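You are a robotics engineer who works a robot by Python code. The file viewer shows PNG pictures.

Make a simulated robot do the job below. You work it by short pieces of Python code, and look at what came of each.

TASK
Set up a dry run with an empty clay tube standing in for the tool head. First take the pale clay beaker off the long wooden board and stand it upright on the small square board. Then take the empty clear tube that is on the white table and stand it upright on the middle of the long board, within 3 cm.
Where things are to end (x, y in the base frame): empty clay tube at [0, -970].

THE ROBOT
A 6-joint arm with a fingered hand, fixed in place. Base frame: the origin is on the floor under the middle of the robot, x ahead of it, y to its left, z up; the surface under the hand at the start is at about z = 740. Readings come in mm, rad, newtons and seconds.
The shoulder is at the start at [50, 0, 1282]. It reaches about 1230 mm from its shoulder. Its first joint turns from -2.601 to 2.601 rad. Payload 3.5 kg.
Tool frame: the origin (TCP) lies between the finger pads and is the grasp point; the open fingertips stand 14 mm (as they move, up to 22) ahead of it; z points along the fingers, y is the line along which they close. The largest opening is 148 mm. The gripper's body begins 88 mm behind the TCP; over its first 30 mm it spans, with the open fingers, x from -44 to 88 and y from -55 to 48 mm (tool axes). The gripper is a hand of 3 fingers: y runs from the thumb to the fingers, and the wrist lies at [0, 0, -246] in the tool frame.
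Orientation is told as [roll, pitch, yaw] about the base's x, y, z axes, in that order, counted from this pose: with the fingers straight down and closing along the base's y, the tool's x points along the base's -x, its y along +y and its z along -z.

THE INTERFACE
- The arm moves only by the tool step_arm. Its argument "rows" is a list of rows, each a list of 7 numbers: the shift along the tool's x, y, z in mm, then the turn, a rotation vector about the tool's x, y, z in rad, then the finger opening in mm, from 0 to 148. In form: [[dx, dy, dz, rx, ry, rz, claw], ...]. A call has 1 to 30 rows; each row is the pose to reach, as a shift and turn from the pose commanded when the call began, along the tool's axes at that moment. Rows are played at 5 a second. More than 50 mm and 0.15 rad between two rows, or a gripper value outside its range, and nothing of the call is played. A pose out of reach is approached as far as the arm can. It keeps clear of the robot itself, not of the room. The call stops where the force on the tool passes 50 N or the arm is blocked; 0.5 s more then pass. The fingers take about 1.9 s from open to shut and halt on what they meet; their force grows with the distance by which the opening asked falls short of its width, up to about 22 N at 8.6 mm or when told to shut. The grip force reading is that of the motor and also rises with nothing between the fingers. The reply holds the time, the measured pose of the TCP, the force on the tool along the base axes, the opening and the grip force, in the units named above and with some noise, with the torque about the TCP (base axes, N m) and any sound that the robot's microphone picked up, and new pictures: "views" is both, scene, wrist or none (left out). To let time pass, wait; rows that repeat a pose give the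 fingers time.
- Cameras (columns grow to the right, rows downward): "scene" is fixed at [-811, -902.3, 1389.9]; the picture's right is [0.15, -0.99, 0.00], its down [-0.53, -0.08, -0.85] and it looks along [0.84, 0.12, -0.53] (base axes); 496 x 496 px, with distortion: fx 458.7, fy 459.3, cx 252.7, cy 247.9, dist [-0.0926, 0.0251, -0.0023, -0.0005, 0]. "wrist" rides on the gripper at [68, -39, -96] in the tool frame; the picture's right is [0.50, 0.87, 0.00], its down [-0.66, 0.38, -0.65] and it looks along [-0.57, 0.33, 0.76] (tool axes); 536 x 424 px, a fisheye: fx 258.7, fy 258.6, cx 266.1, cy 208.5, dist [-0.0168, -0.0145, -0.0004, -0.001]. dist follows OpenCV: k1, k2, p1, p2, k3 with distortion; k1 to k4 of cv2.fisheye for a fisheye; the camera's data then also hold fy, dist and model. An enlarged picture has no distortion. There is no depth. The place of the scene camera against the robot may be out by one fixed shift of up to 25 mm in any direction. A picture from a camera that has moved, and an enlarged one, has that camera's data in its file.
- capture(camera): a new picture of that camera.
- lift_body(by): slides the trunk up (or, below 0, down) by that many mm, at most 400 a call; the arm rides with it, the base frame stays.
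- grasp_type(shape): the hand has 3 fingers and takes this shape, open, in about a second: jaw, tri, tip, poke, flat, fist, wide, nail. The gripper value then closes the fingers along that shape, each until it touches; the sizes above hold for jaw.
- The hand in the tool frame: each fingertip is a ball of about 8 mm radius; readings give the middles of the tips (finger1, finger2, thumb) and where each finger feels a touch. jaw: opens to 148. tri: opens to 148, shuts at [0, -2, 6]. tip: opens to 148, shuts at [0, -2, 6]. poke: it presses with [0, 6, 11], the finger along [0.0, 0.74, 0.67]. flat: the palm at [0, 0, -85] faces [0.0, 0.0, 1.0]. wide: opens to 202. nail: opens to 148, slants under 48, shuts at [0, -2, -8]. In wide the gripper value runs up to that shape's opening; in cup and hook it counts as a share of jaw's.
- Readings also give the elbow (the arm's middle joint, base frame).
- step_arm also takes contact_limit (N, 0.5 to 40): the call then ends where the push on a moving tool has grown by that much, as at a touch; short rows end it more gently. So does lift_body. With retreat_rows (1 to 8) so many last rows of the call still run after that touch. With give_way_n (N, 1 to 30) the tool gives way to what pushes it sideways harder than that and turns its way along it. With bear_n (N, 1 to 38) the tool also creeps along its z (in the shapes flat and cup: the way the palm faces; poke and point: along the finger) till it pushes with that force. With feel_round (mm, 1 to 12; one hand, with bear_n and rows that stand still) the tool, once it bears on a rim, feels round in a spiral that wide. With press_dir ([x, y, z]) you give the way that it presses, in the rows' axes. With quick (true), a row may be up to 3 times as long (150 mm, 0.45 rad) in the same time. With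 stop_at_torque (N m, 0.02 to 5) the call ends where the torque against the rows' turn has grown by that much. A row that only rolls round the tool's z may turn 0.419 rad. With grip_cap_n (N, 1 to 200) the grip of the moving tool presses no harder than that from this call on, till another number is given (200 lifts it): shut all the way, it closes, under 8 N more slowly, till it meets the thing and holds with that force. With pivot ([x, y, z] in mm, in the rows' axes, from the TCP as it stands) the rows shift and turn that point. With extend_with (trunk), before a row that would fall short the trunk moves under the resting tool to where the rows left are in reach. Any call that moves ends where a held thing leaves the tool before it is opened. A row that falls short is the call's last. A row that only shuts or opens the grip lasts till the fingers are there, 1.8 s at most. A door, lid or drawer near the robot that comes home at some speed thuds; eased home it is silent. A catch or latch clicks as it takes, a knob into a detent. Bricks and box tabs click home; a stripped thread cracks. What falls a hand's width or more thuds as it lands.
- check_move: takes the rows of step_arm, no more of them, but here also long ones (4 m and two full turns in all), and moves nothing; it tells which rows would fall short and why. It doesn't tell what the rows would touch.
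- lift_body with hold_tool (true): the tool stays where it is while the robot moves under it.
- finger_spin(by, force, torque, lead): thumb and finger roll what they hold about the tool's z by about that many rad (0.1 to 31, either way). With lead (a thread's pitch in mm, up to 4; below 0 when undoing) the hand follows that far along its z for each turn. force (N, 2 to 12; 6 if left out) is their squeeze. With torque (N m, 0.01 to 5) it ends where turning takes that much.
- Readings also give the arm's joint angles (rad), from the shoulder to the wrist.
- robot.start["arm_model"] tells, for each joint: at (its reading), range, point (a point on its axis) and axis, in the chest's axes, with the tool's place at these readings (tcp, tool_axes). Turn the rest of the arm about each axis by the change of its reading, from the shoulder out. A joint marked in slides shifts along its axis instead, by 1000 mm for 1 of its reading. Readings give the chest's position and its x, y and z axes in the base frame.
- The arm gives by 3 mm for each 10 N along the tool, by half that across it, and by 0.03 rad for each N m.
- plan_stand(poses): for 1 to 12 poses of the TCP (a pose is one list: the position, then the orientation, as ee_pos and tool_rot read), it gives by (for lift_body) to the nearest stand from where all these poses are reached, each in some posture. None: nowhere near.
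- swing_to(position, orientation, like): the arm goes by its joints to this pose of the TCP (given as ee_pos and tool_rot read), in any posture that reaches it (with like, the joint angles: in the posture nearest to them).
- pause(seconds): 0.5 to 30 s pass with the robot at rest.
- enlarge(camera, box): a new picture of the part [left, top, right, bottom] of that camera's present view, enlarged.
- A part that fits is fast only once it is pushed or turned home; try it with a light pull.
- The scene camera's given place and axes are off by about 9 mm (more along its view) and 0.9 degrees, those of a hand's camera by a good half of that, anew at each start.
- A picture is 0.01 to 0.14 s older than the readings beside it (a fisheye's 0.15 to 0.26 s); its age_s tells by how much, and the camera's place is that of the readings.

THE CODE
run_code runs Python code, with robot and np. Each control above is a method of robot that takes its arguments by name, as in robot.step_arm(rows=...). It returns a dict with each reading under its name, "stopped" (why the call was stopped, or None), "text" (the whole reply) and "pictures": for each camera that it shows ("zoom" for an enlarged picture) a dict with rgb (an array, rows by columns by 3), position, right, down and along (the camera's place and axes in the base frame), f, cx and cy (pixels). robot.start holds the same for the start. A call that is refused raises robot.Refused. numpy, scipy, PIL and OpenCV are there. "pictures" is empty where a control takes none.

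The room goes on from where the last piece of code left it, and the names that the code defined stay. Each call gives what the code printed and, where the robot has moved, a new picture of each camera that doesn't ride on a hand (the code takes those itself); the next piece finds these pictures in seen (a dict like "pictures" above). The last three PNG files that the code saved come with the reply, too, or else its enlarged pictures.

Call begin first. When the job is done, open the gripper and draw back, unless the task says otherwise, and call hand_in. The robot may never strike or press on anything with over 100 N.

Request:
begin()

```text
The code runs in /workdir/runs/start0.
time_s: 0.0
ee_pos: [615.1, -633.7, 1036.9]
tool_rot: [-0.001, 0.001, 0.001]
ft_force: [0.8, 0.9, 0.4]
ft_torque: [-0.02, 0.01, 0.03]
grip_width: 147.9
gripper_force: 0.1
shape: jaw
fingertips: [[70.8, 41.3, 5.6], [-71.5, 40.5, 5.9], [0.5, -81.6, 5.8]]
joint angles: [0.841, 0.0, 0.171, 0.237, 0.0, -1.571, -2.412]
elbow: [549.3, -558.7, 1279.7]
trunk travel left (down, up): [-797.0, 173.0]
chest position: [-0.8, -0.7, 1282.3]
chest axes: [[1.0, 0.0, 0.0], [0.0, 1.0, 0.0001], [0.0, -0.0001, 1.0]]
at 0 s; pictures: scene
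```

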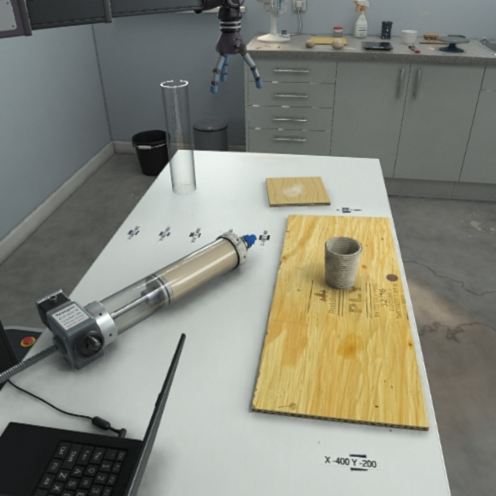

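```python
import json
from PIL import Image
print({k:v for k,v in robot.start.items() if k not in('pictures','text')})
print(robot.start['text'])
def save(p,name,scale=1):
    im=Image.fromarray(np.asarray(p['rgb']).astype(np.uint8))
    if scale!=1: im=im.resize((int(im.width*scale),int(im.height*scale)),Image.LANCZOS)
    im.save(name)
def info(p): return {k:v for k,v in p.items() if k!='rgb'}
r=robot.capture(camera='wrist'); w0=r['pictures']['wrist']; save(w0,'w0.png',2); print(info(w0))
r=robot.capture(camera='scene'); s0=r['pictures']['scene']; save(s0,'s0.png',2); print(info(s0))
```

```text
{'stopped': None, 'time_s': 0.0, 'ee_pos': [615.1, -633.7, 1036.9], 'tool_rot': [-0.001, 0.001, 0.001], 'ft_force': [0.8, 0.9, 0.4], 'ft_torque': [-0.02, 0.01, 0.03], 'grip_width': 147.9, 'gripper_force': 0.1, 'shape': 'jaw', 'fingertips': [[70.8, 41.3, 5.6], [-71.5, 40.5, 5.9], [0.5, -81.6, 5.8]], 'joint angles': [0.841, 0.0, 0.171, 0.237, 0.0, -1.571, -2.412], 'elbow': [549.3, -558.7, 1279.7], 'trunk travel left (down, up)': [-797.0, 173.0], 'chest position': [-0.8, -0.7, 1282.3], 'chest axes': [[1.0, 0.0, 0.0], [0.0, 1.0, 0.0001], [0.0, -0.0001, 1.0]], 'arm_model': {'at': [0.84142, 0.0, 0.17139, 0.23719, 0.0, -1.5708, -2.41222], 'range': [[-2.56563, 2.56563], [0.0, 0.0], [0.0, 0.27925], [0.0, 0.27925], [-2.86234, 2.86234], [-2.00713, 2.00713], [-3.00197, 3.00197]], 'point': [[50.0, 0.1, -109.9], [50.0, 0.1, 0.1], [377.5, -366.3, 0.1], [548.9, -558.1, 0.1], [548.9, -558.1, 0.1], [615.5, -632.7, 0.1], [615.5, -632.7, -64.9]], 'axis': [[0.0, -0.0001, -1.0], [0.0, 0.0, 0.0], [0.6664, -0.7457, 0.0], [0.6664, -0.7457, 0.0], [0.6664, -0.7457, 0.0], [-0.7456, -0.6663, 0.0001], [-0.0001, -0.0001, -1.0]], 'slides': [False, False, True, True, False, False, False], 'tcp': [615.5, -632.7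, -245.6], 'tool_axes': [[-1.0, 0.0001, 0.0001], [0.0, 1.0, -0.0001], [-0.0001, -0.0001, -1.0]]}}
time_s: 0.0
ee_pos: [615.1, -633.7, 1036.9]
tool_rot: [-0.001, 0.001, 0.001]
ft_force: [0.8, 0.9, 0.4]
ft_torque: [-0.02, 0.01, 0.03]
grip_width: 147.9
gripper_force: 0.1
shape: jaw
fingertips: [[70.8, 41.3, 5.6], [-71.5, 40.5, 5.9], [0.5, -81.6, 5.8]]
joint angles: [0.841, 0.0, 0.171, 0.237, 0.0, -1.571, -2.412]
elbow: [549.3, -558.7, 1279.7]
trunk travel left (down, up): [-797.0, 173.0]
chest position: [-0.8, -0.7, 1282.3]
chest axes: [[1.0, 0.0, 0.0], [0.0, 1.0, 0.0001], [0.0, -0.0001, 1.0]]
{'position': array([ 546.3, -672.7, 1132.1]), 'right': array([-5.011e-01,  8.654e-01,  1.000e-04]), 'down': array([0.6552, 0.3793, 0.6533]), 'along': array([ 0.5653,  0.3274, -0.7571]), 'f': 258.7, 'cx': 266.1, 'cy': 208.5, 'fy': 258.6, 'dist': array([-0.0168, -0.0145, -0.0004, -0.001 ]), 'model': 'fisheye', 'age_s': 0.213}
{'position': array([-811. , -902.3, 1389.9]), 'right': array([ 0.1476, -0.989 ,  0.    ]), 'down': array([-0.5261, -0.0785, -0.8468]), 'along': array([ 0.8375,  0.125 , -0.5319]), 'f': 458.7, 'cx': 252.7, 'cy': 247.9, 'fy': 459.3, 'dist': array([-0.0926,  0.0251, -0.0023, -0.0005,  0.    ]), 'model': 'radial', 'age_s': 0.047}
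at 0 s; pictures: w0.png, s0.png
```

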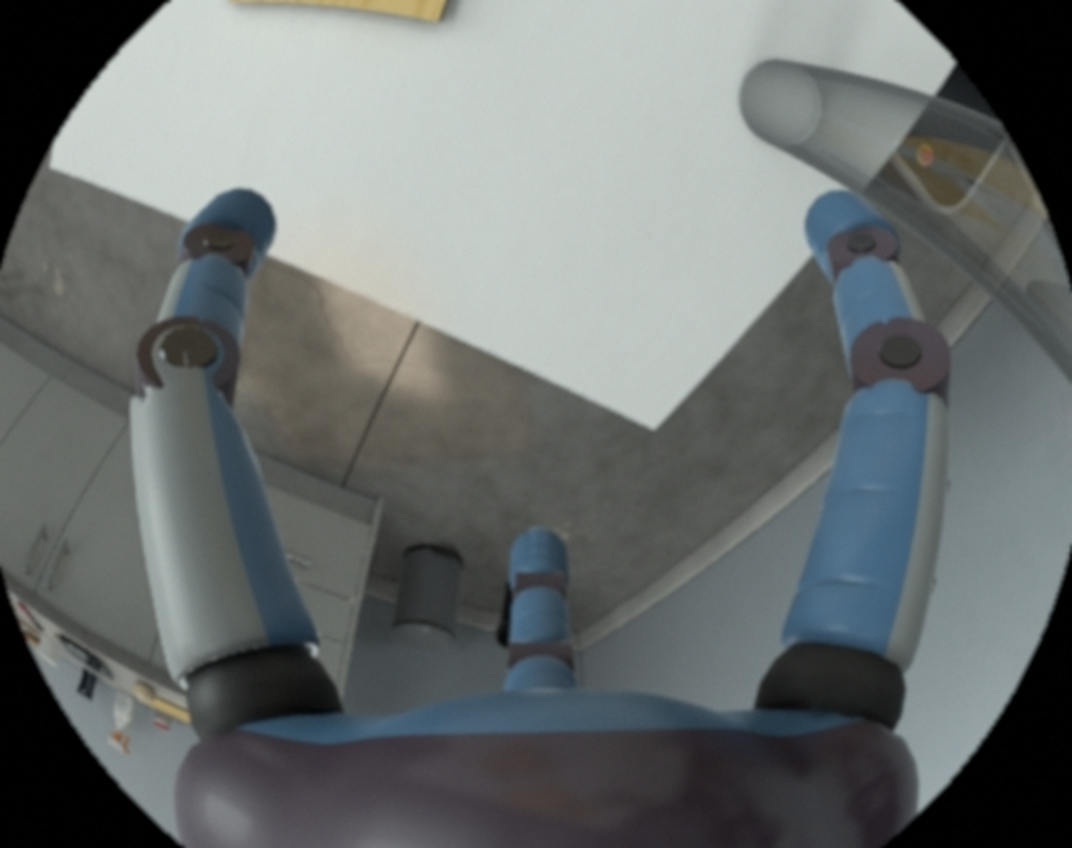

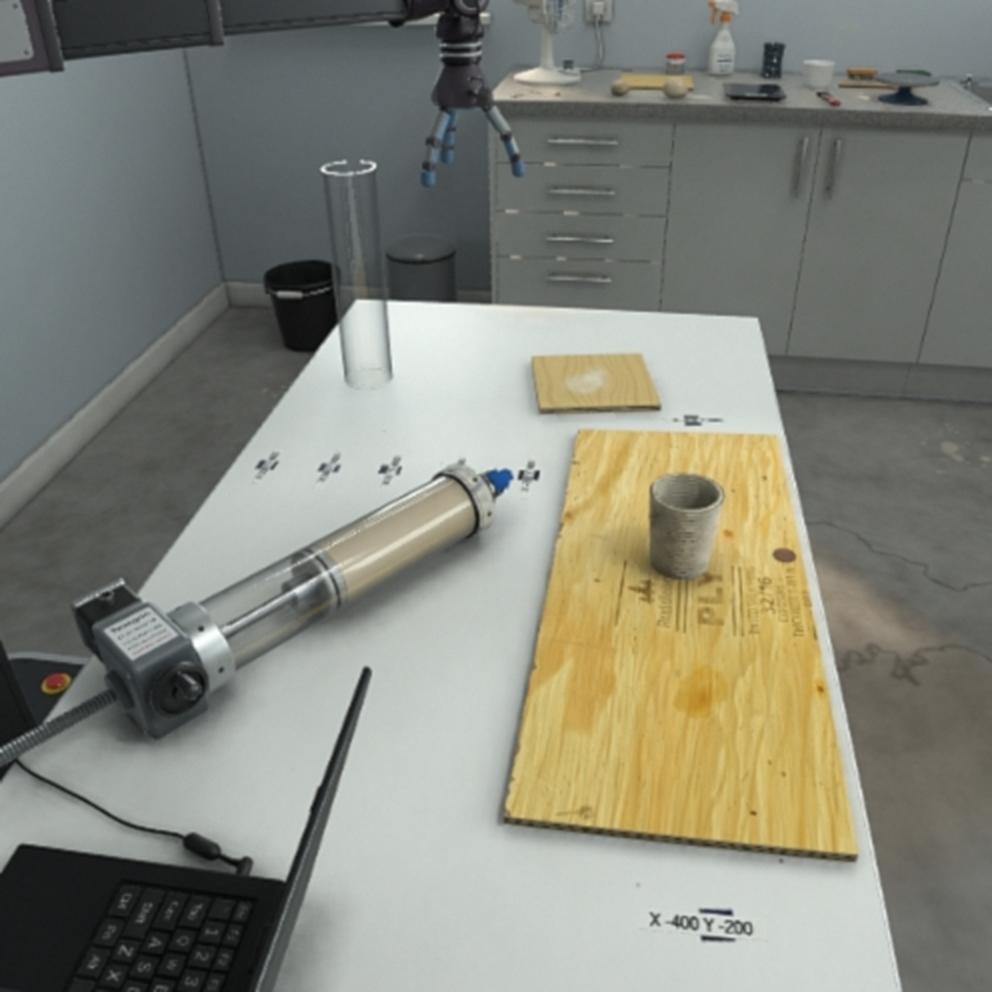

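```python
import cv2
from scipy.spatial.transform import Rotation as Rot
def Kmat(p): return np.array([[p['f'],0,p['cx']],[0,p.get('fy',p['f']),p['cy']],[0,0,1.]])
def Rc(p): return np.array([p['right'],p['down'],p['along']],float).T
def ray(p,u,v):
    pt=np.array([[[u,v]]],float)
    m=p.get('model')
    if m=='fisheye': n=cv2.fisheye.undistortPoints(pt,Kmat(p),np.array(p['dist'],float))[0,0]
    elif m=='radial': n=cv2.undistortPoints(pt,Kmat(p),np.array(p['dist'],float))[0,0]
    else: n=np.array([(u-p['cx'])/p['f'],(v-p['cy'])/p.get('fy',p['f'])])
    d=Rc(p)@np.array([n[0],n[1],1.]); return d/np.linalg.norm(d)
def hit(p,u,v,z):
    d=ray(p,u,v); o=np.array(p['position'],float); return o+d*(z-o[2])/d[2]
def proj(p,X):
    X=np.atleast_2d(np.array(X,float)); c=(X-np.array(p['position']))@Rc(p)
    m=p.get('model')
    if m=='fisheye':
        r=np.hypot(c[:,0],c[:,1]); th=np.arctan2(r,c[:,2]); k=p['dist']
        td=th*(1+k[0]*th**2+k[1]*th**4+k[2]*th**6+k[3]*th**8)
        return np.c_[p['cx']+p['f']*td*c[:,0]/np.maximum(r,1e-9),p['cy']+p.get('fy',p['f'])*td*c[:,1]/np.maximum(r,1e-9)]
    if m=='radial':
        return cv2.projectPoints(c.reshape(-1,1,3),np.zeros(3),np.zeros(3),Kmat(p),np.array(p['dist'],float))[0].reshape(-1,2)
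    return np.c_[p['cx']+p['f']*c[:,0]/c[:,2],p['cy']+p.get('fy',p['f'])*c[:,1]/c[:,2]]
np.set_printoptions(precision=1,suppress=True)
for n,(u,v,z) in dict(b1=(577,430,752),b2=(779,435,752),b3=(857,854,752),b4=(504,817,752),s1=(532,356,752),s2=(641,353,752),s3=(661,405,752),s4=(540,409,752),beak=(681,560,752),tube=(369,378,740),t1=(357,299,740),t2=(758,318,740)).items():
    print(n,hit(s0,u/2,v/2,z))
print(hit(w0,781/2,103/2,740),hit(w0,654/2,430/2,740),hit(w0,50/2,167/2,740),hit(w0,441/2,20/2,752))
z1=robot.enlarge(camera='scene',box=[300,215,390,305])['pictures']['zoom']; save(z1,'z1.png'); print(info(z1),z1['rgb'].shape)
z2=robot.enlarge(camera='scene',box=[115,70,245,200])['pictures']['zoom']; save(z2,'z2.png'); print(info(z2))
z3=robot.enlarge(camera='scene',box=[250,150,350,250])['pictures']['zoom']; save(z3,'z3.png'); print(info(z3))
```

```text
b1 [ 389.4 -830.1  752. ]
b2 [  418.9 -1126.7   752. ]
b3 [ -310.9 -1119.5   752. ]
b4 [-312.1 -826.7  752. ]
s1 [ 648.8 -730.9  752. ]
s2 [ 690.8 -917.5  752. ]
s3 [ 491.5 -952.9  752. ]
s4 [ 449.4 -768.1  752. ]
beak [  83.  -978.5  752. ]
tube [ 545.6 -468.3  740. ]
t1 [ 911.6 -339.6  740. ]
t2 [  928.5 -1141.1   740. ]
[ 465.3 -497.4  740. ] [ 790.9 -384.1  740. ] [  792.6 -1114.9   740. ] [ 552.2 -741.   752. ]
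{'position': array([-811. , -902.3, 1389.9]), 'right': array([ 0.1, -1. ,  0. ]), 'down': array([-0.5, -0.1, -0.8]), 'along': array([ 0.8,  0.1, -0.5]), 'f': 2487.3, 'cx': -256.8, 'cy': 180.8, 'age_s': 0.047} (496, 496, 3)
{'position': array([-811. , -902.3, 1389.9]), 'right': array([ 0.1, -1. ,  0. ]), 'down': array([-0.5, -0.1, -0.8]), 'along': array([ 0.8,  0.1, -0.5]), 'f': 1709.2, 'cx': 523.7, 'cy': 674.2, 'age_s': 0.047}
{'position': array([-811. , -902.3, 1389.9]), 'right': array([ 0.1, -1. ,  0. ]), 'down': array([-0.5, -0.1, -0.8]), 'along': array([ 0.8,  0.1, -0.5]), 'f': 2259.4, 'cx': 13.1, 'cy': 485.1, 'age_s': 0.047}
at 0 s; pictures: z1.png, z2.png, z3.png
```

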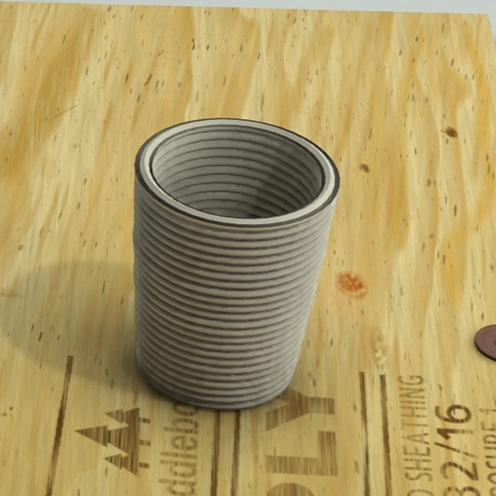

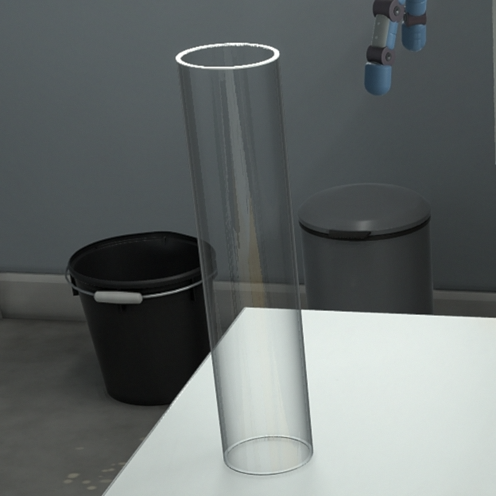

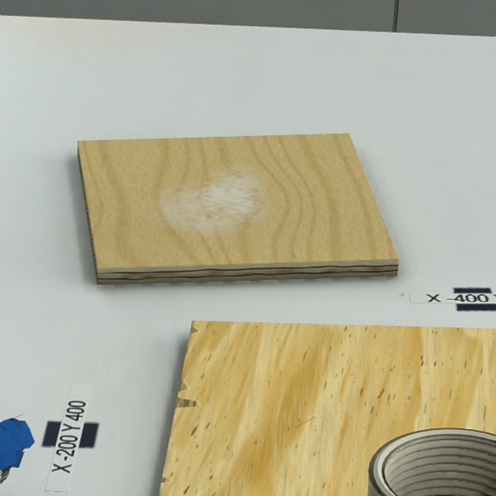

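```python
R0=np.diag([-1.,1,-1])
def Rof(rot): return Rot.from_euler('xyz',rot).as_matrix()@R0
def rotof(R): return Rot.from_matrix(R@R0.T).as_euler('xyz')
S={'r':robot.start}
def upd(r,show=True):
    S['r']=r
    if show:
        with np.printoptions(precision=3,suppress=True):
            print('t',r['time_s'],'pos',r['ee_pos'],'rot',r['tool_rot'],'F',r['ft_force'],'T',r['ft_torque'],'w',r['grip_width'],'gf',r['gripper_force'],'stop',r['stopped'])
    return r
def mkrows(pos,rot=None,claw=None,step=30,rstep=0.1,hold=0,ease=True):
    r=S['r']; p0=np.array(r['ee_pos']); Ra=Rof(r['tool_rot'])
    Rb=Ra if rot is None else Rof(rot)
    d=Ra.T@(np.array(pos,float)-p0); rv=Rot.from_matrix(Ra.T@Rb).as_rotvec()
    if claw is None: claw=S.get('claw',148)
    S['claw']=claw
    n=max(np.linalg.norm(d)/step,np.linalg.norm(rv)/rstep)
    if ease:
        n=max(2,int(np.ceil(n*1.571))); fr=[(1-np.cos(np.pi*(i+1)/n))/2 for i in range(n)]
    else:
        n=max(1,int(np.ceil(n))); fr=[(i+1)/n for i in range(n)]
    fr+= [1]*hold
    return [list(map(float,np.r_[d*f,rv*f,claw])) for f in fr]
def move(pos,rot=None,claw=None,step=30,rstep=0.1,hold=0,ease=True,show=True,**kw):
    rows=mkrows(pos,rot,claw,step,rstep,hold,ease)
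    assert len(rows)<=30,len(rows)
    return upd(robot.step_arm(rows=rows,**kw),show)
V=[]
def shot(tag,sc=2):
    upd(robot.pause(seconds=0.5),False)
    w=robot.capture(camera='wrist')['pictures']['wrist']; s=robot.capture(camera='scene')['pictures']['scene']
    V.append(dict(tag=tag,w=w,s=s,r=S['r'])); save(w,f'w_{tag}.png',sc); return V[-1]
V.append(dict(tag='0',w=w0,s=s0,r=robot.start))
r=upd(robot.lift_body(by=120)); print(r['text'])
shot('1')
print(robot.check_move(rows=mkrows([450,-800,1150],[0,0,0],step=45))['text'])
```

```text
t 1.8 pos [615.2, -633.8, 1155.7] rot [-0.001, 0.001, 0.001] F [0.3, 1.0, 0.0] T [0.01, -0.02, 0.0] w 147.9 gf 0.0 stop None
time_s: 1.8
ee_pos: [615.2, -633.8, 1155.7]
tool_rot: [-0.001, 0.001, 0.001]
ft_force: [0.3, 1.0, 0.0]
ft_torque: [0.01, -0.02, 0.0]
grip_width: 147.9
gripper_force: 0.0
shape: jaw
fingertips: [[70.8, 41.3, 5.6], [-71.5, 40.5, 5.9], [0.5, -81.6, 5.8]]
joint angles: [0.841, 0.0, 0.171, 0.237, 0.0, -1.571, -2.412]
elbow: [551.0, -557.7, 1401.8]
trunk travel left (down, up): [-917.0, 53.0]
chest position: [0.0, 0.4, 1401.4]
chest axes: [[1.0, 0.0, 0.0], [0.0, 1.0, 0.0], [0.0, 0.0, 1.0]]
would fall short: row 5, 6, 7, 8, 9 (row 5: the arm can't take that pose from this posture; short by 42.0 mm and 0.0 rad; no clear posture reaches the last pose from here; with extend_with the robot looks for a place from which the rows are in reach)
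fingertips at the last pose, as now bent (base frame): [[379.0, -758.0, 1145.0], [521.0, -758.0, 1145.0], [450.0, -881.0, 1145.0]]
at 2 s; pictures: scene, w_1.png
```

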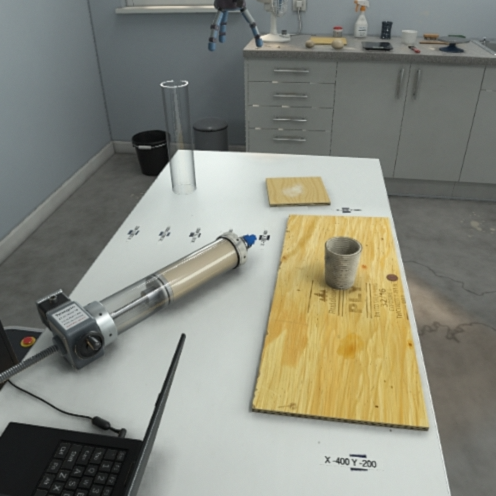

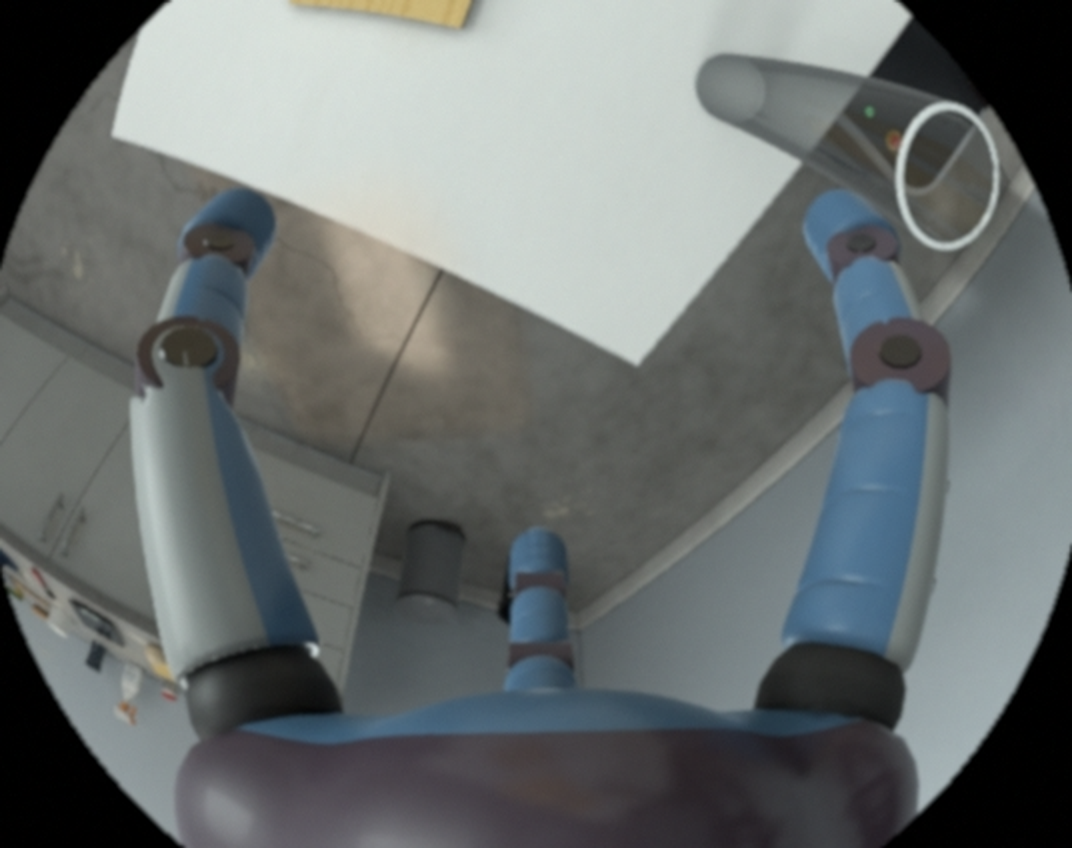

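```python
for pos,rot in [([450,-800,1155.7],[0,0,0]),([550,-700,1155.7],[0,0,0]),([450,-800,1155.7],[0,0,-0.3]),([450,-800,1155.7],[0,0,-0.6]),([615,-634,1120],[0,0,0]),([615,-634,1050],[0,0,0]),([50,-970,1155.7],[0,0,-0.8]),([615,-634,1155.7],[0,0,-1.5]),([615,-634,1155.7],[0,0,0.4])]:
    rows=mkrows(pos,rot,step=45,rstep=0.14,ease=False)
    print(pos,rot,len(rows),robot.check_move(rows=rows)['text'].split('\n')[0])
print(robot.plan_stand(poses=[[450,-800,1155,0,0,0]]))
```

```text
[450, -800, 1155.7] [0, 0, 0] 6 every row is in reach
[550, -700, 1155.7] [0, 0, 0] 3 every row is in reach
[450, -800, 1155.7] [0, 0, -0.3] 6 every row is in reach
[450, -800, 1155.7] [0, 0, -0.6] 6 every row is in reach
[615, -634, 1120] [0, 0, 0] 1 would fall short: row 1 (row 1: the arm can't take that pose from this posture; short by 35.0 mm and 0.0 rad; no clear posture reaches the last pose from here; with extend_with the robot looks for a place from which the rows are in reach)
[615, -634, 1050] [0, 0, 0] 3 would fall short: row 1, 2, 3 (row 1: the arm can't take that pose from this posture; short by 35.0 mm and 0.0 rad; no clear posture reaches the last pose from here; with extend_with the robot looks for a place from which the rows are in reach)
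[50, -970, 1155.7] [0, 0, -0.8] 15 every row is in reach
[615, -634, 1155.7] [0, 0, -1.5] 11 every row is in reach
[615, -634, 1155.7] [0, 0, 0.4] 3 every row is in reach
{'stopped': None, 'text': 'by: None', 'by': None, 'pictures': {}}
at 2 s; pictures: scene
```

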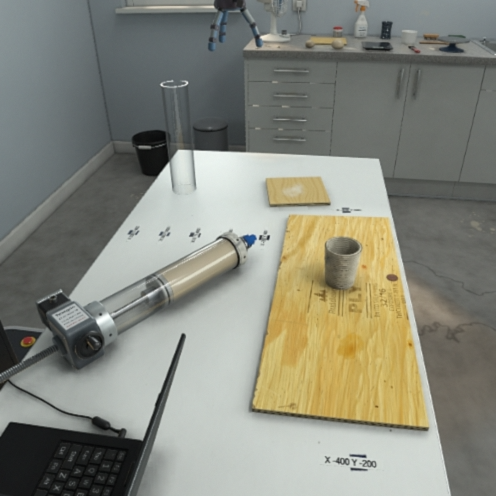

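```python
def wrap(a): return (a+np.pi)%(2*np.pi)-np.pi
def hrows(x,y,dyaw=0,claw=None,step=30,rstep=0.1,hold=0):
    r=S['r']; p0=np.array(r['ee_pos']); yaw0=r['tool_rot'][2]
    Ra=Rof([0,0,yaw0]); d=Ra.T@np.array([x-p0[0],y-p0[1],0.])
    if claw is None: claw=S.get('claw',148)
    S['claw']=claw
    n=max(np.linalg.norm(d)/step,abs(dyaw)/rstep); n=max(2,int(np.ceil(n*1.571)))
    fr=[(1-np.cos(np.pi*(i+1)/n))/2 for i in range(n)]+[1]*hold
    return [[float(d[0]*f),float(d[1]*f),0.,0.,0.,float(-dyaw*f),float(claw)] for f in fr]
def hmove(x,y,yaw=None,claw=None,step=30,rstep=0.1,hold=0,show=True,**kw):
    dy=0 if yaw is None else wrap(yaw-S['r']['tool_rot'][2])
    rows=hrows(x,y,dy,claw,step,rstep,hold); assert len(rows)<=30,len(rows)
    t=robot.check_move(rows=rows)['text']
    assert t.startswith('every row'),t
    return upd(robot.step_arm(rows=rows,**kw),show)
hmove(400,-820,-0.6); shot('2')
hmove(400,-820,-2.0); shot('3')
hmove(250,-900,-3.2); shot('4')
print(S['r']['joint angles'])
```

```text
t 5.9 pos [400.3, -818.7, 1157.0] rot [-0.003, 0.003, -0.607] F [0.0, -0.5, -0.1] T [0.04, 0.02, 0.0] w 147.9 gf 0.1 stop None
t 11.1 pos [400.0, -820.9, 1156.2] rot [-0.001, 0.001, -1.996] F [-0.1, -0.3, -0.8] T [0.01, 0.01, -0.03] w 147.9 gf 0.1 stop None
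t 15.9 pos [250.2, -898.5, 1155.3] rot [-0.005, -0.003, 3.089] F [0.3, 0.4, 0.5] T [0.01, -0.01, 0.03] w 147.9 gf 0.0 stop None
[1.351, 0.0, 0.213, 0.269, -0.003, -1.576, 0.274]
at 16 s; pictures: scene, w_2.png, w_3.png, w_4.png
```

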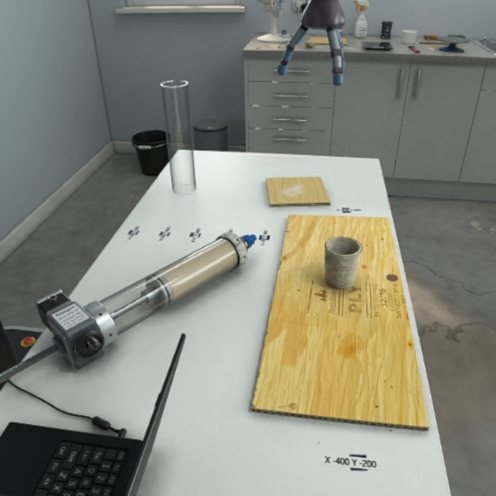

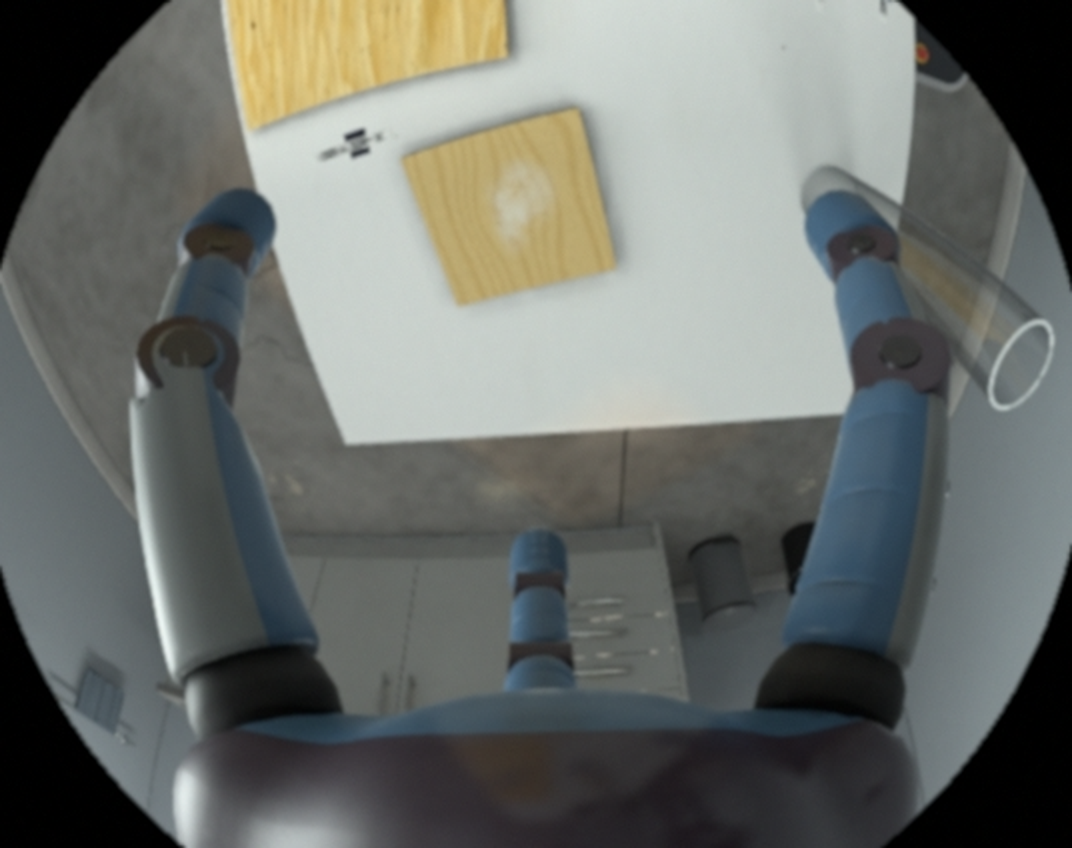

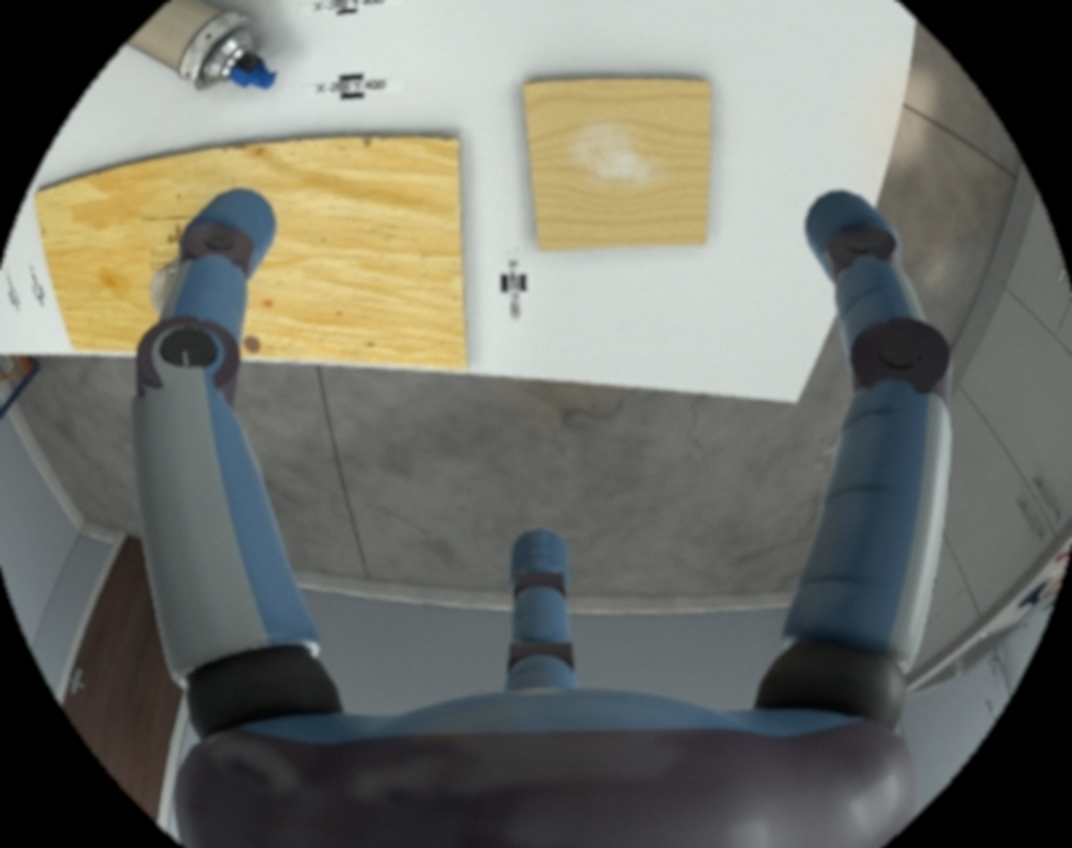

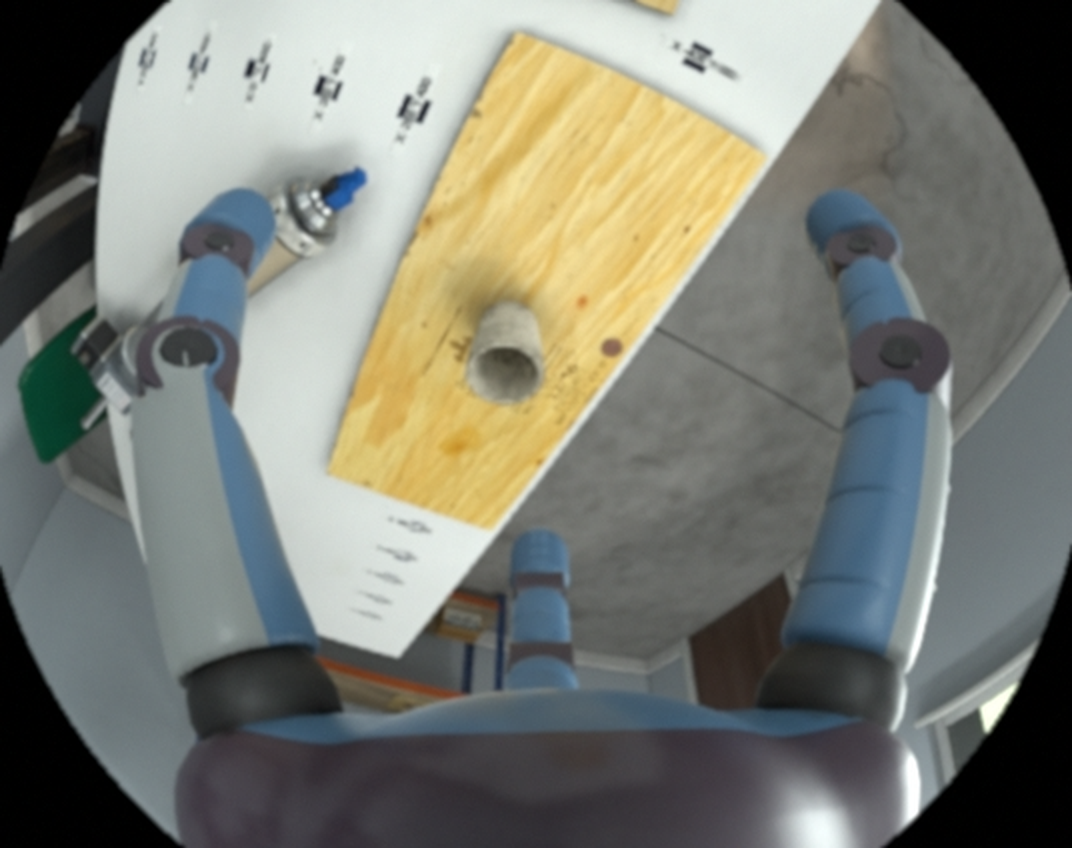

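```python
hmove(40,-960,-3.67); shot('5')
hmove(-80,-900,-2.1); shot('6')
hmove(-80,-940,-0.6); shot('7')
print(S['r']['joint angles'])
```

```text
t 19.2 pos [39.2, -960.8, 1156.0] rot [0.0, -0.005, 2.61] F [-0.4, -1.4, 0.9] T [-0.01, 0.0, 0.02] w 147.9 gf 0.0 stop None
t 24.9 pos [-79.9, -899.2, 1157.0] rot [0.004, -0.004, -2.105] F [0.0, 0.1, -0.8] T [-0.01, -0.02, 0.0] w 147.9 gf 0.1 stop None
t 30.5 pos [-79.9, -939.4, 1155.8] rot [0.003, -0.002, -0.597] F [0.0, -0.1, 0.2] T [0.0, 0.01, 0.02] w 147.9 gf 0.0 stop None
[1.709, 0.0, 0.239, 0.271, 0.003, -1.573, -2.681]
at 31 s; pictures: scene, w_5.png, w_6.png, w_7.png
```

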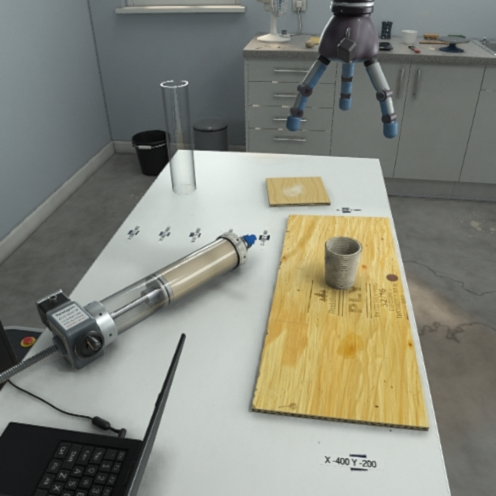

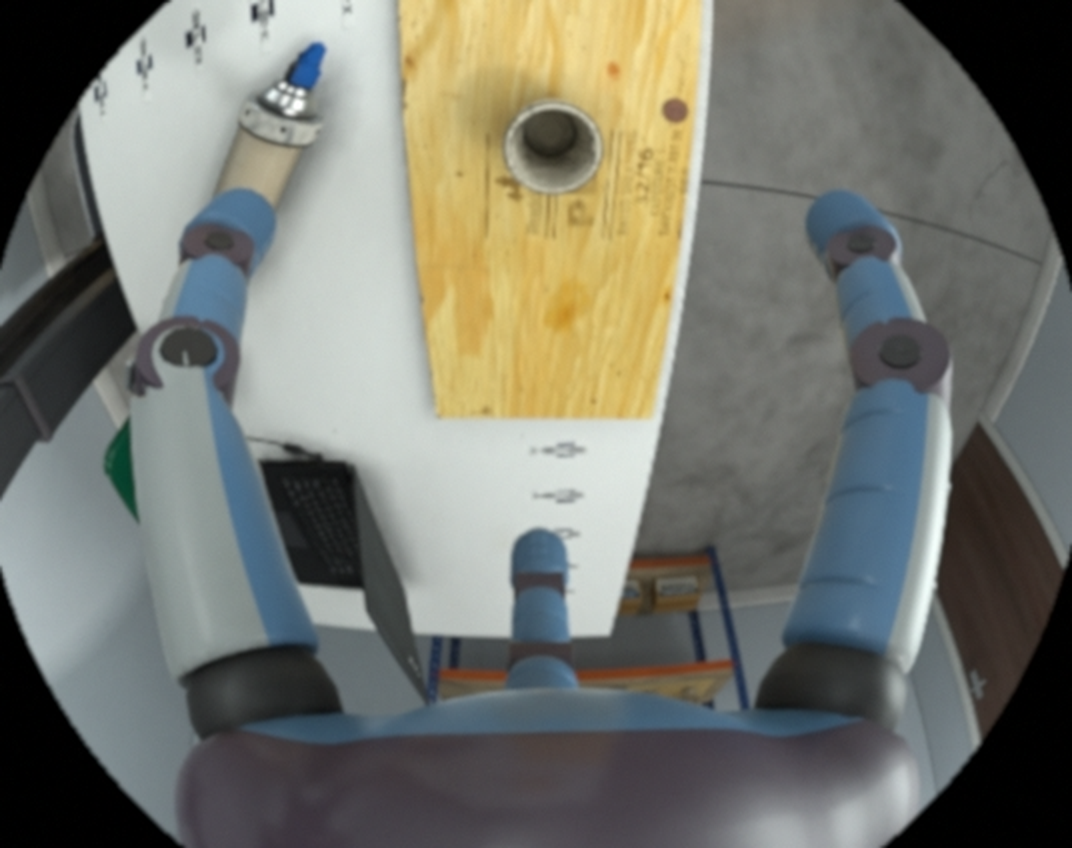

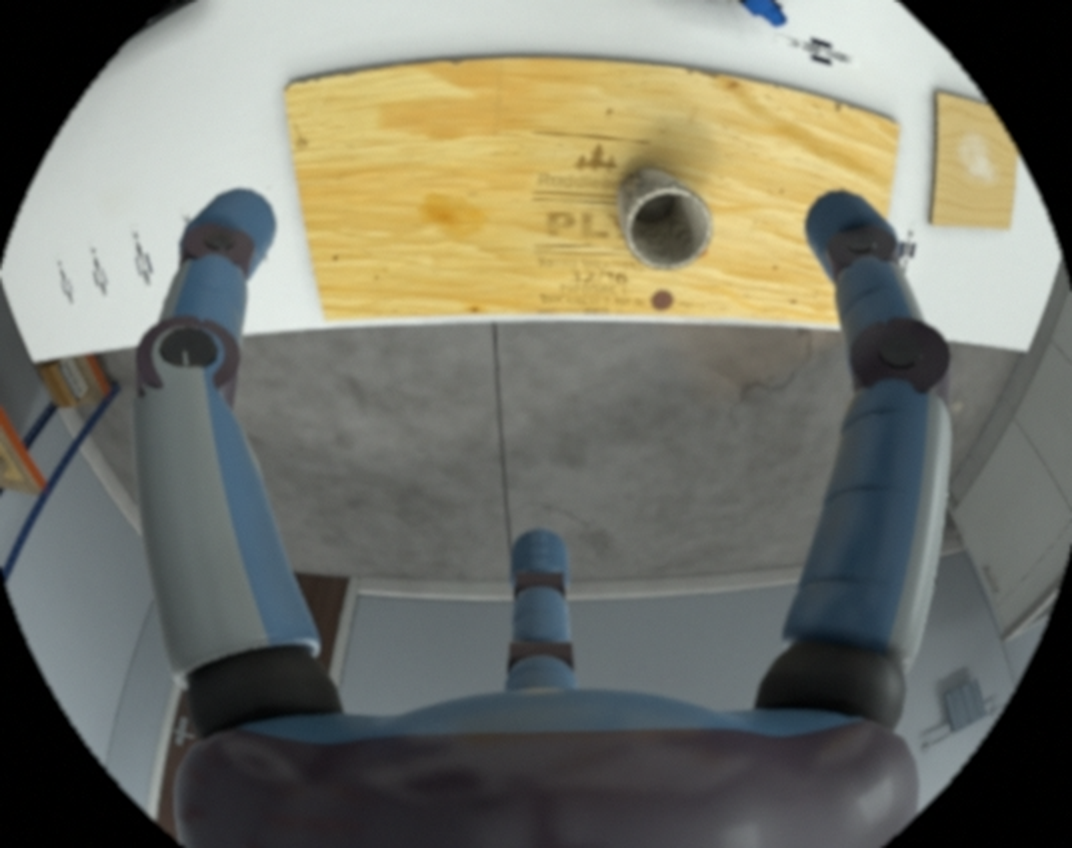

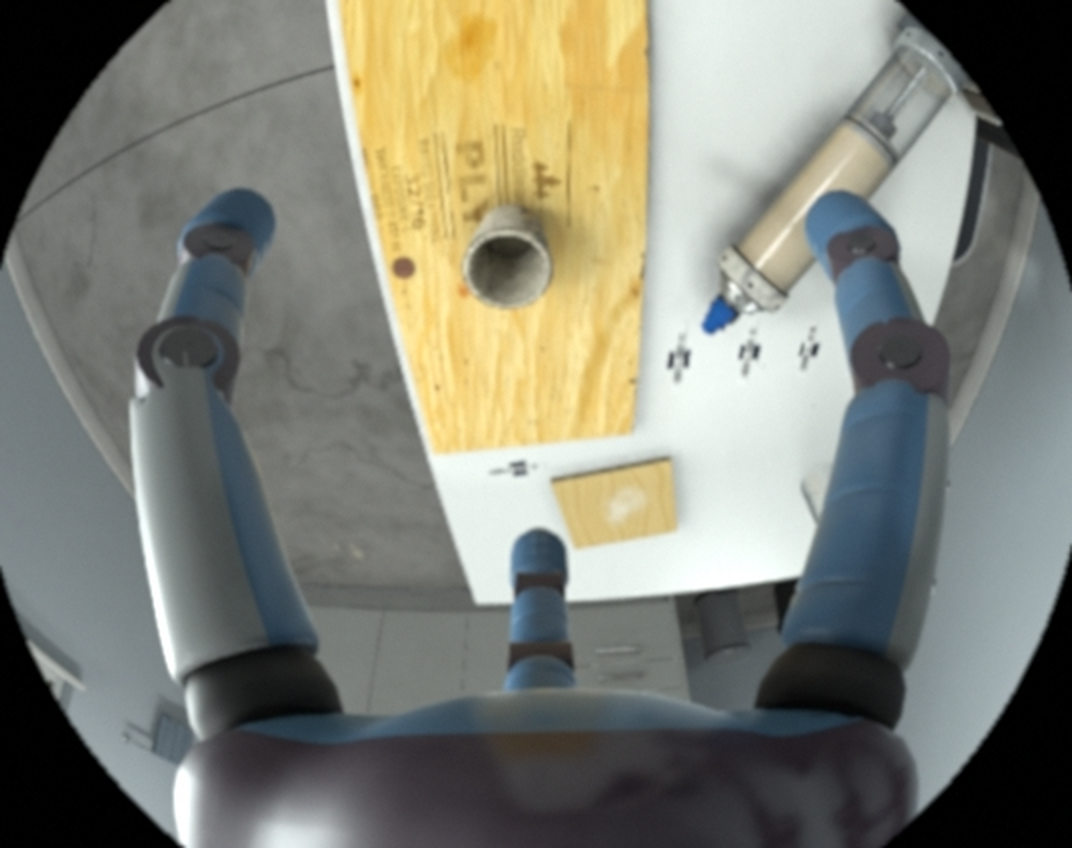

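```python
from scipy.optimize import least_squares
obs={
'b1':{2:(507,56),3:(458,139),4:(517,33),6:(899,125),7:(633,431),'s':(577,430)},
'b2':{2:(253,129),3:(466,368),4:(766,157),7:(435,453),'s':(779,435)},
'b3':{4:(492,530),5:(653,417),6:(324,319),'s':(857,854)},
'b4':{3:(35,194),4:(328,471),5:(437,416),6:(285,89),'s':(504,817)},
's1':{1:(463,27),0:(441,20),2:(614,267),3:(710,82),7:(676,529),'s':(532,356)},
's2':{2:(460,305),3:(706,244),6:(1010,228),7:(575,548),'s':(641,353)},
's3':{2:(403,158),3:(539,250),6:(931,224),7:(553,480),'s':(661,405)},
's4':{2:(579,110),3:(524,85),6:(938,92),7:(669,461),'s':(540,409)},
't1':{0:(654,430),1:(638,365),'s':(357,299)},
't2':{0:(50,167),1:(112,135),2:(345,444),3:(797,402),6:(1028,351),7:(476,604),'s':(758,318)},
'knot':{3:(252,344),4:(611,347),5:(675,110),6:(662,299),7:(404,267),'s':(784,555)},
'or':{3:(267,303),4:(582,301),5:(614,70),'s':(728,534)},
't3':{4:(399,657),5:(610,635),6:(35,362)},
'mA':{2:(357,143),3:(513,283),4:(698,57),7:(518,468),'s':(692,420)},
'mB':{3:(351,86),4:(414,109),6:(821,51),7:(679,359),'s':(529,475)},
}
def corr(p,c):
    q=dict(p); R=Rc(p); R2=R@Rot.from_rotvec(c[3:6]).as_matrix()
    q['position']=np.array(p['position'])+R@c[:3]; q['right'],q['down'],q['along']=R2.T; return q
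def tips(r): return np.array(r['ee_pos'])+np.array(r['fingertips'])@Rof(r['tool_rot']).T
h=lambda uv:(np.array(uv,float)+.5)/2-.5
names=list(obs)
X0=[]
for n in names:
    k=[k for k in obs[n] if k!='s'][0]; X0.append(hit(V[k]['w'],*h(obs[n][k]),745))
def res(x):
    cw,cs=x[:6],x[6:12]; X=x[12:].reshape(-1,3); out=[]
    for n,P in zip(names,X):
        for k,uv in obs[n].items():
            p=corr(s0,cs) if k=='s' else corr(V[k]['w'],cw)
            out+=list((proj(p,P)[0]-h(uv))/0.6)
    out+=list(cw[:3]/4)+list(cw[3:]/0.007)+list(cs[:3]/15)+list(cs[3:]/0.015)
    return np.array(out)
sol=least_squares(res,np.r_[np.zeros(12),np.ravel(X0)],loss='soft_l1',x_scale='jac')
CW,CS=sol.x[:6],sol.x[6:12]; PT=dict(zip(names,sol.x[12:].reshape(-1,3)))
print(CW[:3],np.degrees(CW[3:]),CS[:3],np.degrees(CS[3:]),np.sqrt(np.mean(sol.fun**2)))
for n in names: print(n,PT[n])
print('long mid',np.mean([PT[k] for k in('b1','b2','b3','b4')],0),'sq mid',np.mean([PT[k] for k in('s1','s2','s3','s4')],0))
for k in (0,1,4,7): print(k,proj(corr(V[k]['s'],CS),tips(V[k]['r'])).tolist())
print(proj(corr(V[7]['w'],CW),tips(V[7]['r']))*2+.5,proj(V[7]['w'],tips(V[7]['r']))*2+.5)
```

```text
[-1.   4.3  1. ] [-0.1 -0.2 -0.2] [ 5.3 12.6 20.4] [-1.  -0.1  0.5] 0.7164558423267777
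b1 [ 325.1 -838.8  744.1]
b2 [  344.1 -1113.3   745.3]
b3 [ -331.8 -1112.1   745.8]
b4 [-329.3 -830.4  743.7]
s1 [ 558.1 -744.5  744.2]
s2 [ 593.4 -919.3  744.8]
s3 [ 416.2 -952.2  743.4]
s4 [ 385.  -777.8  743.1]
t1 [ 801.8 -378.9  733.2]
t2 [  803.6 -1127.4   734.6]
knot [   60.4 -1092.5   747.8]
or [   96.1 -1031.9   746.4]
t3 [-1003.  -1128.4   744.4]
mA [ 392.2 -999.1  735.6]
mB [ 213.4 -782.2  734.9]
long mid [   2.  -973.7  744.7] sq mid [ 488.2 -848.5  743.9]
0 [[214.4562515363173, 87.90769824177929], [224.2390540750688, 77.04698681443949], [259.0303993982076, 83.28024953260609]]
1 [[212.46754128131516, 45.399839117248774], [222.82603427696034, 37.78367022347746], [259.0265278259037, 41.9762735907691]]
4 [[339.9212030757237, 65.03591270058416], [337.0524069756843, 78.92490675253887], [282.85614238657115, 68.84866999543013]]
7 [[292.93285877609736, 121.32763417405674], [344.69742740189145, 102.26685082419834], [388.36601511611775, 128.36917342683887]]
[[846.1 234.8]
 [538.5 555.9]
 [239.8 228.8]] [[841.  252.3]
 [534.4 567.2]
 [234.1 249.1]]
at 31 s; pictures: none, as the robot has not moved
```

```python
def circ(c,r,n=360):
    a=np.linspace(0,2*np.pi,n,endpoint=False); return np.c_[c[0]+r*np.cos(a),c[1]+r*np.sin(a),np.full(n,c[2])]
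def fitcirc(data,x0,fixz=None):
    def f(x):
        z=x[2] if fixz is None else fixz; out=[]
        for p,pts in data:
            for uv in pts:
                P=hit(p,uv[0],uv[1],z); out.append(np.hypot(P[0]-x[0],P[1]-x[1])-x[3])
        if fixz is not None: out.append(x[2]-fixz)
        return out
    s=least_squares(f,x0); return s.x,s.fun
W=lambda k:corr(V[k]['w'],CW)
hh=lambda L:[h(p) for p in L]
data=[(W(5),hh([(504,147),(602,147),(553,100),(553,193)])),(W(7),hh([(464,268),(552,268),(507,228),(507,308)])),(W(6),hh([(624,228),(710,228),(667,268),(665,189)])),(W(4),hh([(468,373),(544,373),(506,404),(506,342)])),(corr(z1,CS),[(135,163),(340,180),(232,118),(240,226)])]
print('beaker rim',*fitcirc(data,[40,-980,850,42]))
print('beaker base',*fitcirc([(corr(z1,CS),[(215,409),(135,365),(296,368),(160,396),(270,397)])],[40,-980,745,35],745))
data=[(W(1),hh([(896,175),(1000,175),(947,102),(947,251)])),(W(2),hh([(989,385),(1054,340),(1040,319),(1003,410)])),(corr(z2,CS),[(176,58),(280,54),(228,43),(228,69)])]
print('tube rim',*fitcirc(data,[470,-500,1050,40]))
data=[(W(0),hh([(740,100),(822,105),(775,59),(785,148)])),(W(1),hh([(696,87),(766,92),(725,54),(735,123)])),(corr(z2,CS),[(222,456),(313,453),(267,436),(267,475)])]
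print('tube base',*fitcirc(data,[470,-500,735,40]))
```

```text
beaker rim [  32.1 -973.8  840.7   38.4] [ 1.2 -1.4  2.  -0.1 -0.7  0.3 -0.9  1.9 -0.  -0.6 -1.  -1.7 -1.2 -0.2
  1.4 -1.8  0.7  1.  -0.6  1.4]
beaker base [  35.9 -973.3  745.    33.2] [-0.1 -1.   0.8  1.4 -1.2  0. ]
tube rim [ 469.  -492.5 1059.9   39.5] [-0.3  1.4 -0.2  0.2 -2.5  2.8 -2.4  1.8 -3.9  1.6 -0.4  2. ]
tube base [ 469.1 -493.7  732.4   38.3] [-1.7  1.   0.6  0.7  0.4 -0.3 -0.9  0.5 -1.1  1.4 -0.5 -0.2]
at 31 s; pictures: none, as the robot has not moved
```

```python
def zto(z,**kw): return upd(robot.lift_body(by=float(z-S['r']['ee_pos'][2]),**kw))
hmove(33,-974,-0.6,hold=2)
zto(900)
v=shot('8')
def overlay(p,curves,name,sc=2):
    im=np.ascontiguousarray(np.asarray(Image.fromarray(p['rgb'].astype(np.uint8)).resize((p['rgb'].shape[1]*sc,p['rgb'].shape[0]*sc),Image.LANCZOS))).copy()
    for C in curves:
        for uv in (proj(p,C)+.5)*sc-.5:
            if np.all(np.abs(uv)<5000): cv2.circle(im,(int(round(uv[0])),int(round(uv[1]))),1,(255,0,0),-1)
    Image.fromarray(im).save(name)
overlay(W(8),[circ([33,-974,841],39,48),circ([33,-974,745],33,24)],'w_8.png')
save(robot.capture(camera='scene')['pictures']['scene'],'s8.png',2)
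```

```text
t 32.9 pos [33.7, -972.8, 1156.6] rot [0.003, -0.002, -0.597] F [0.5, 1.0, -0.7] T [-0.01, 0.04, -0.01] w 147.9 gf 0.0 stop None
t 36.4 pos [31.8, -974.6, 900.2] rot [0.003, -0.002, -0.597] F [-0.6, 0.8, -0.5] T [-0.01, 0.03, 0.0] w 147.9 gf 0.0 stop None
at 37 s; pictures: scene, w_8.png, s8.png
```

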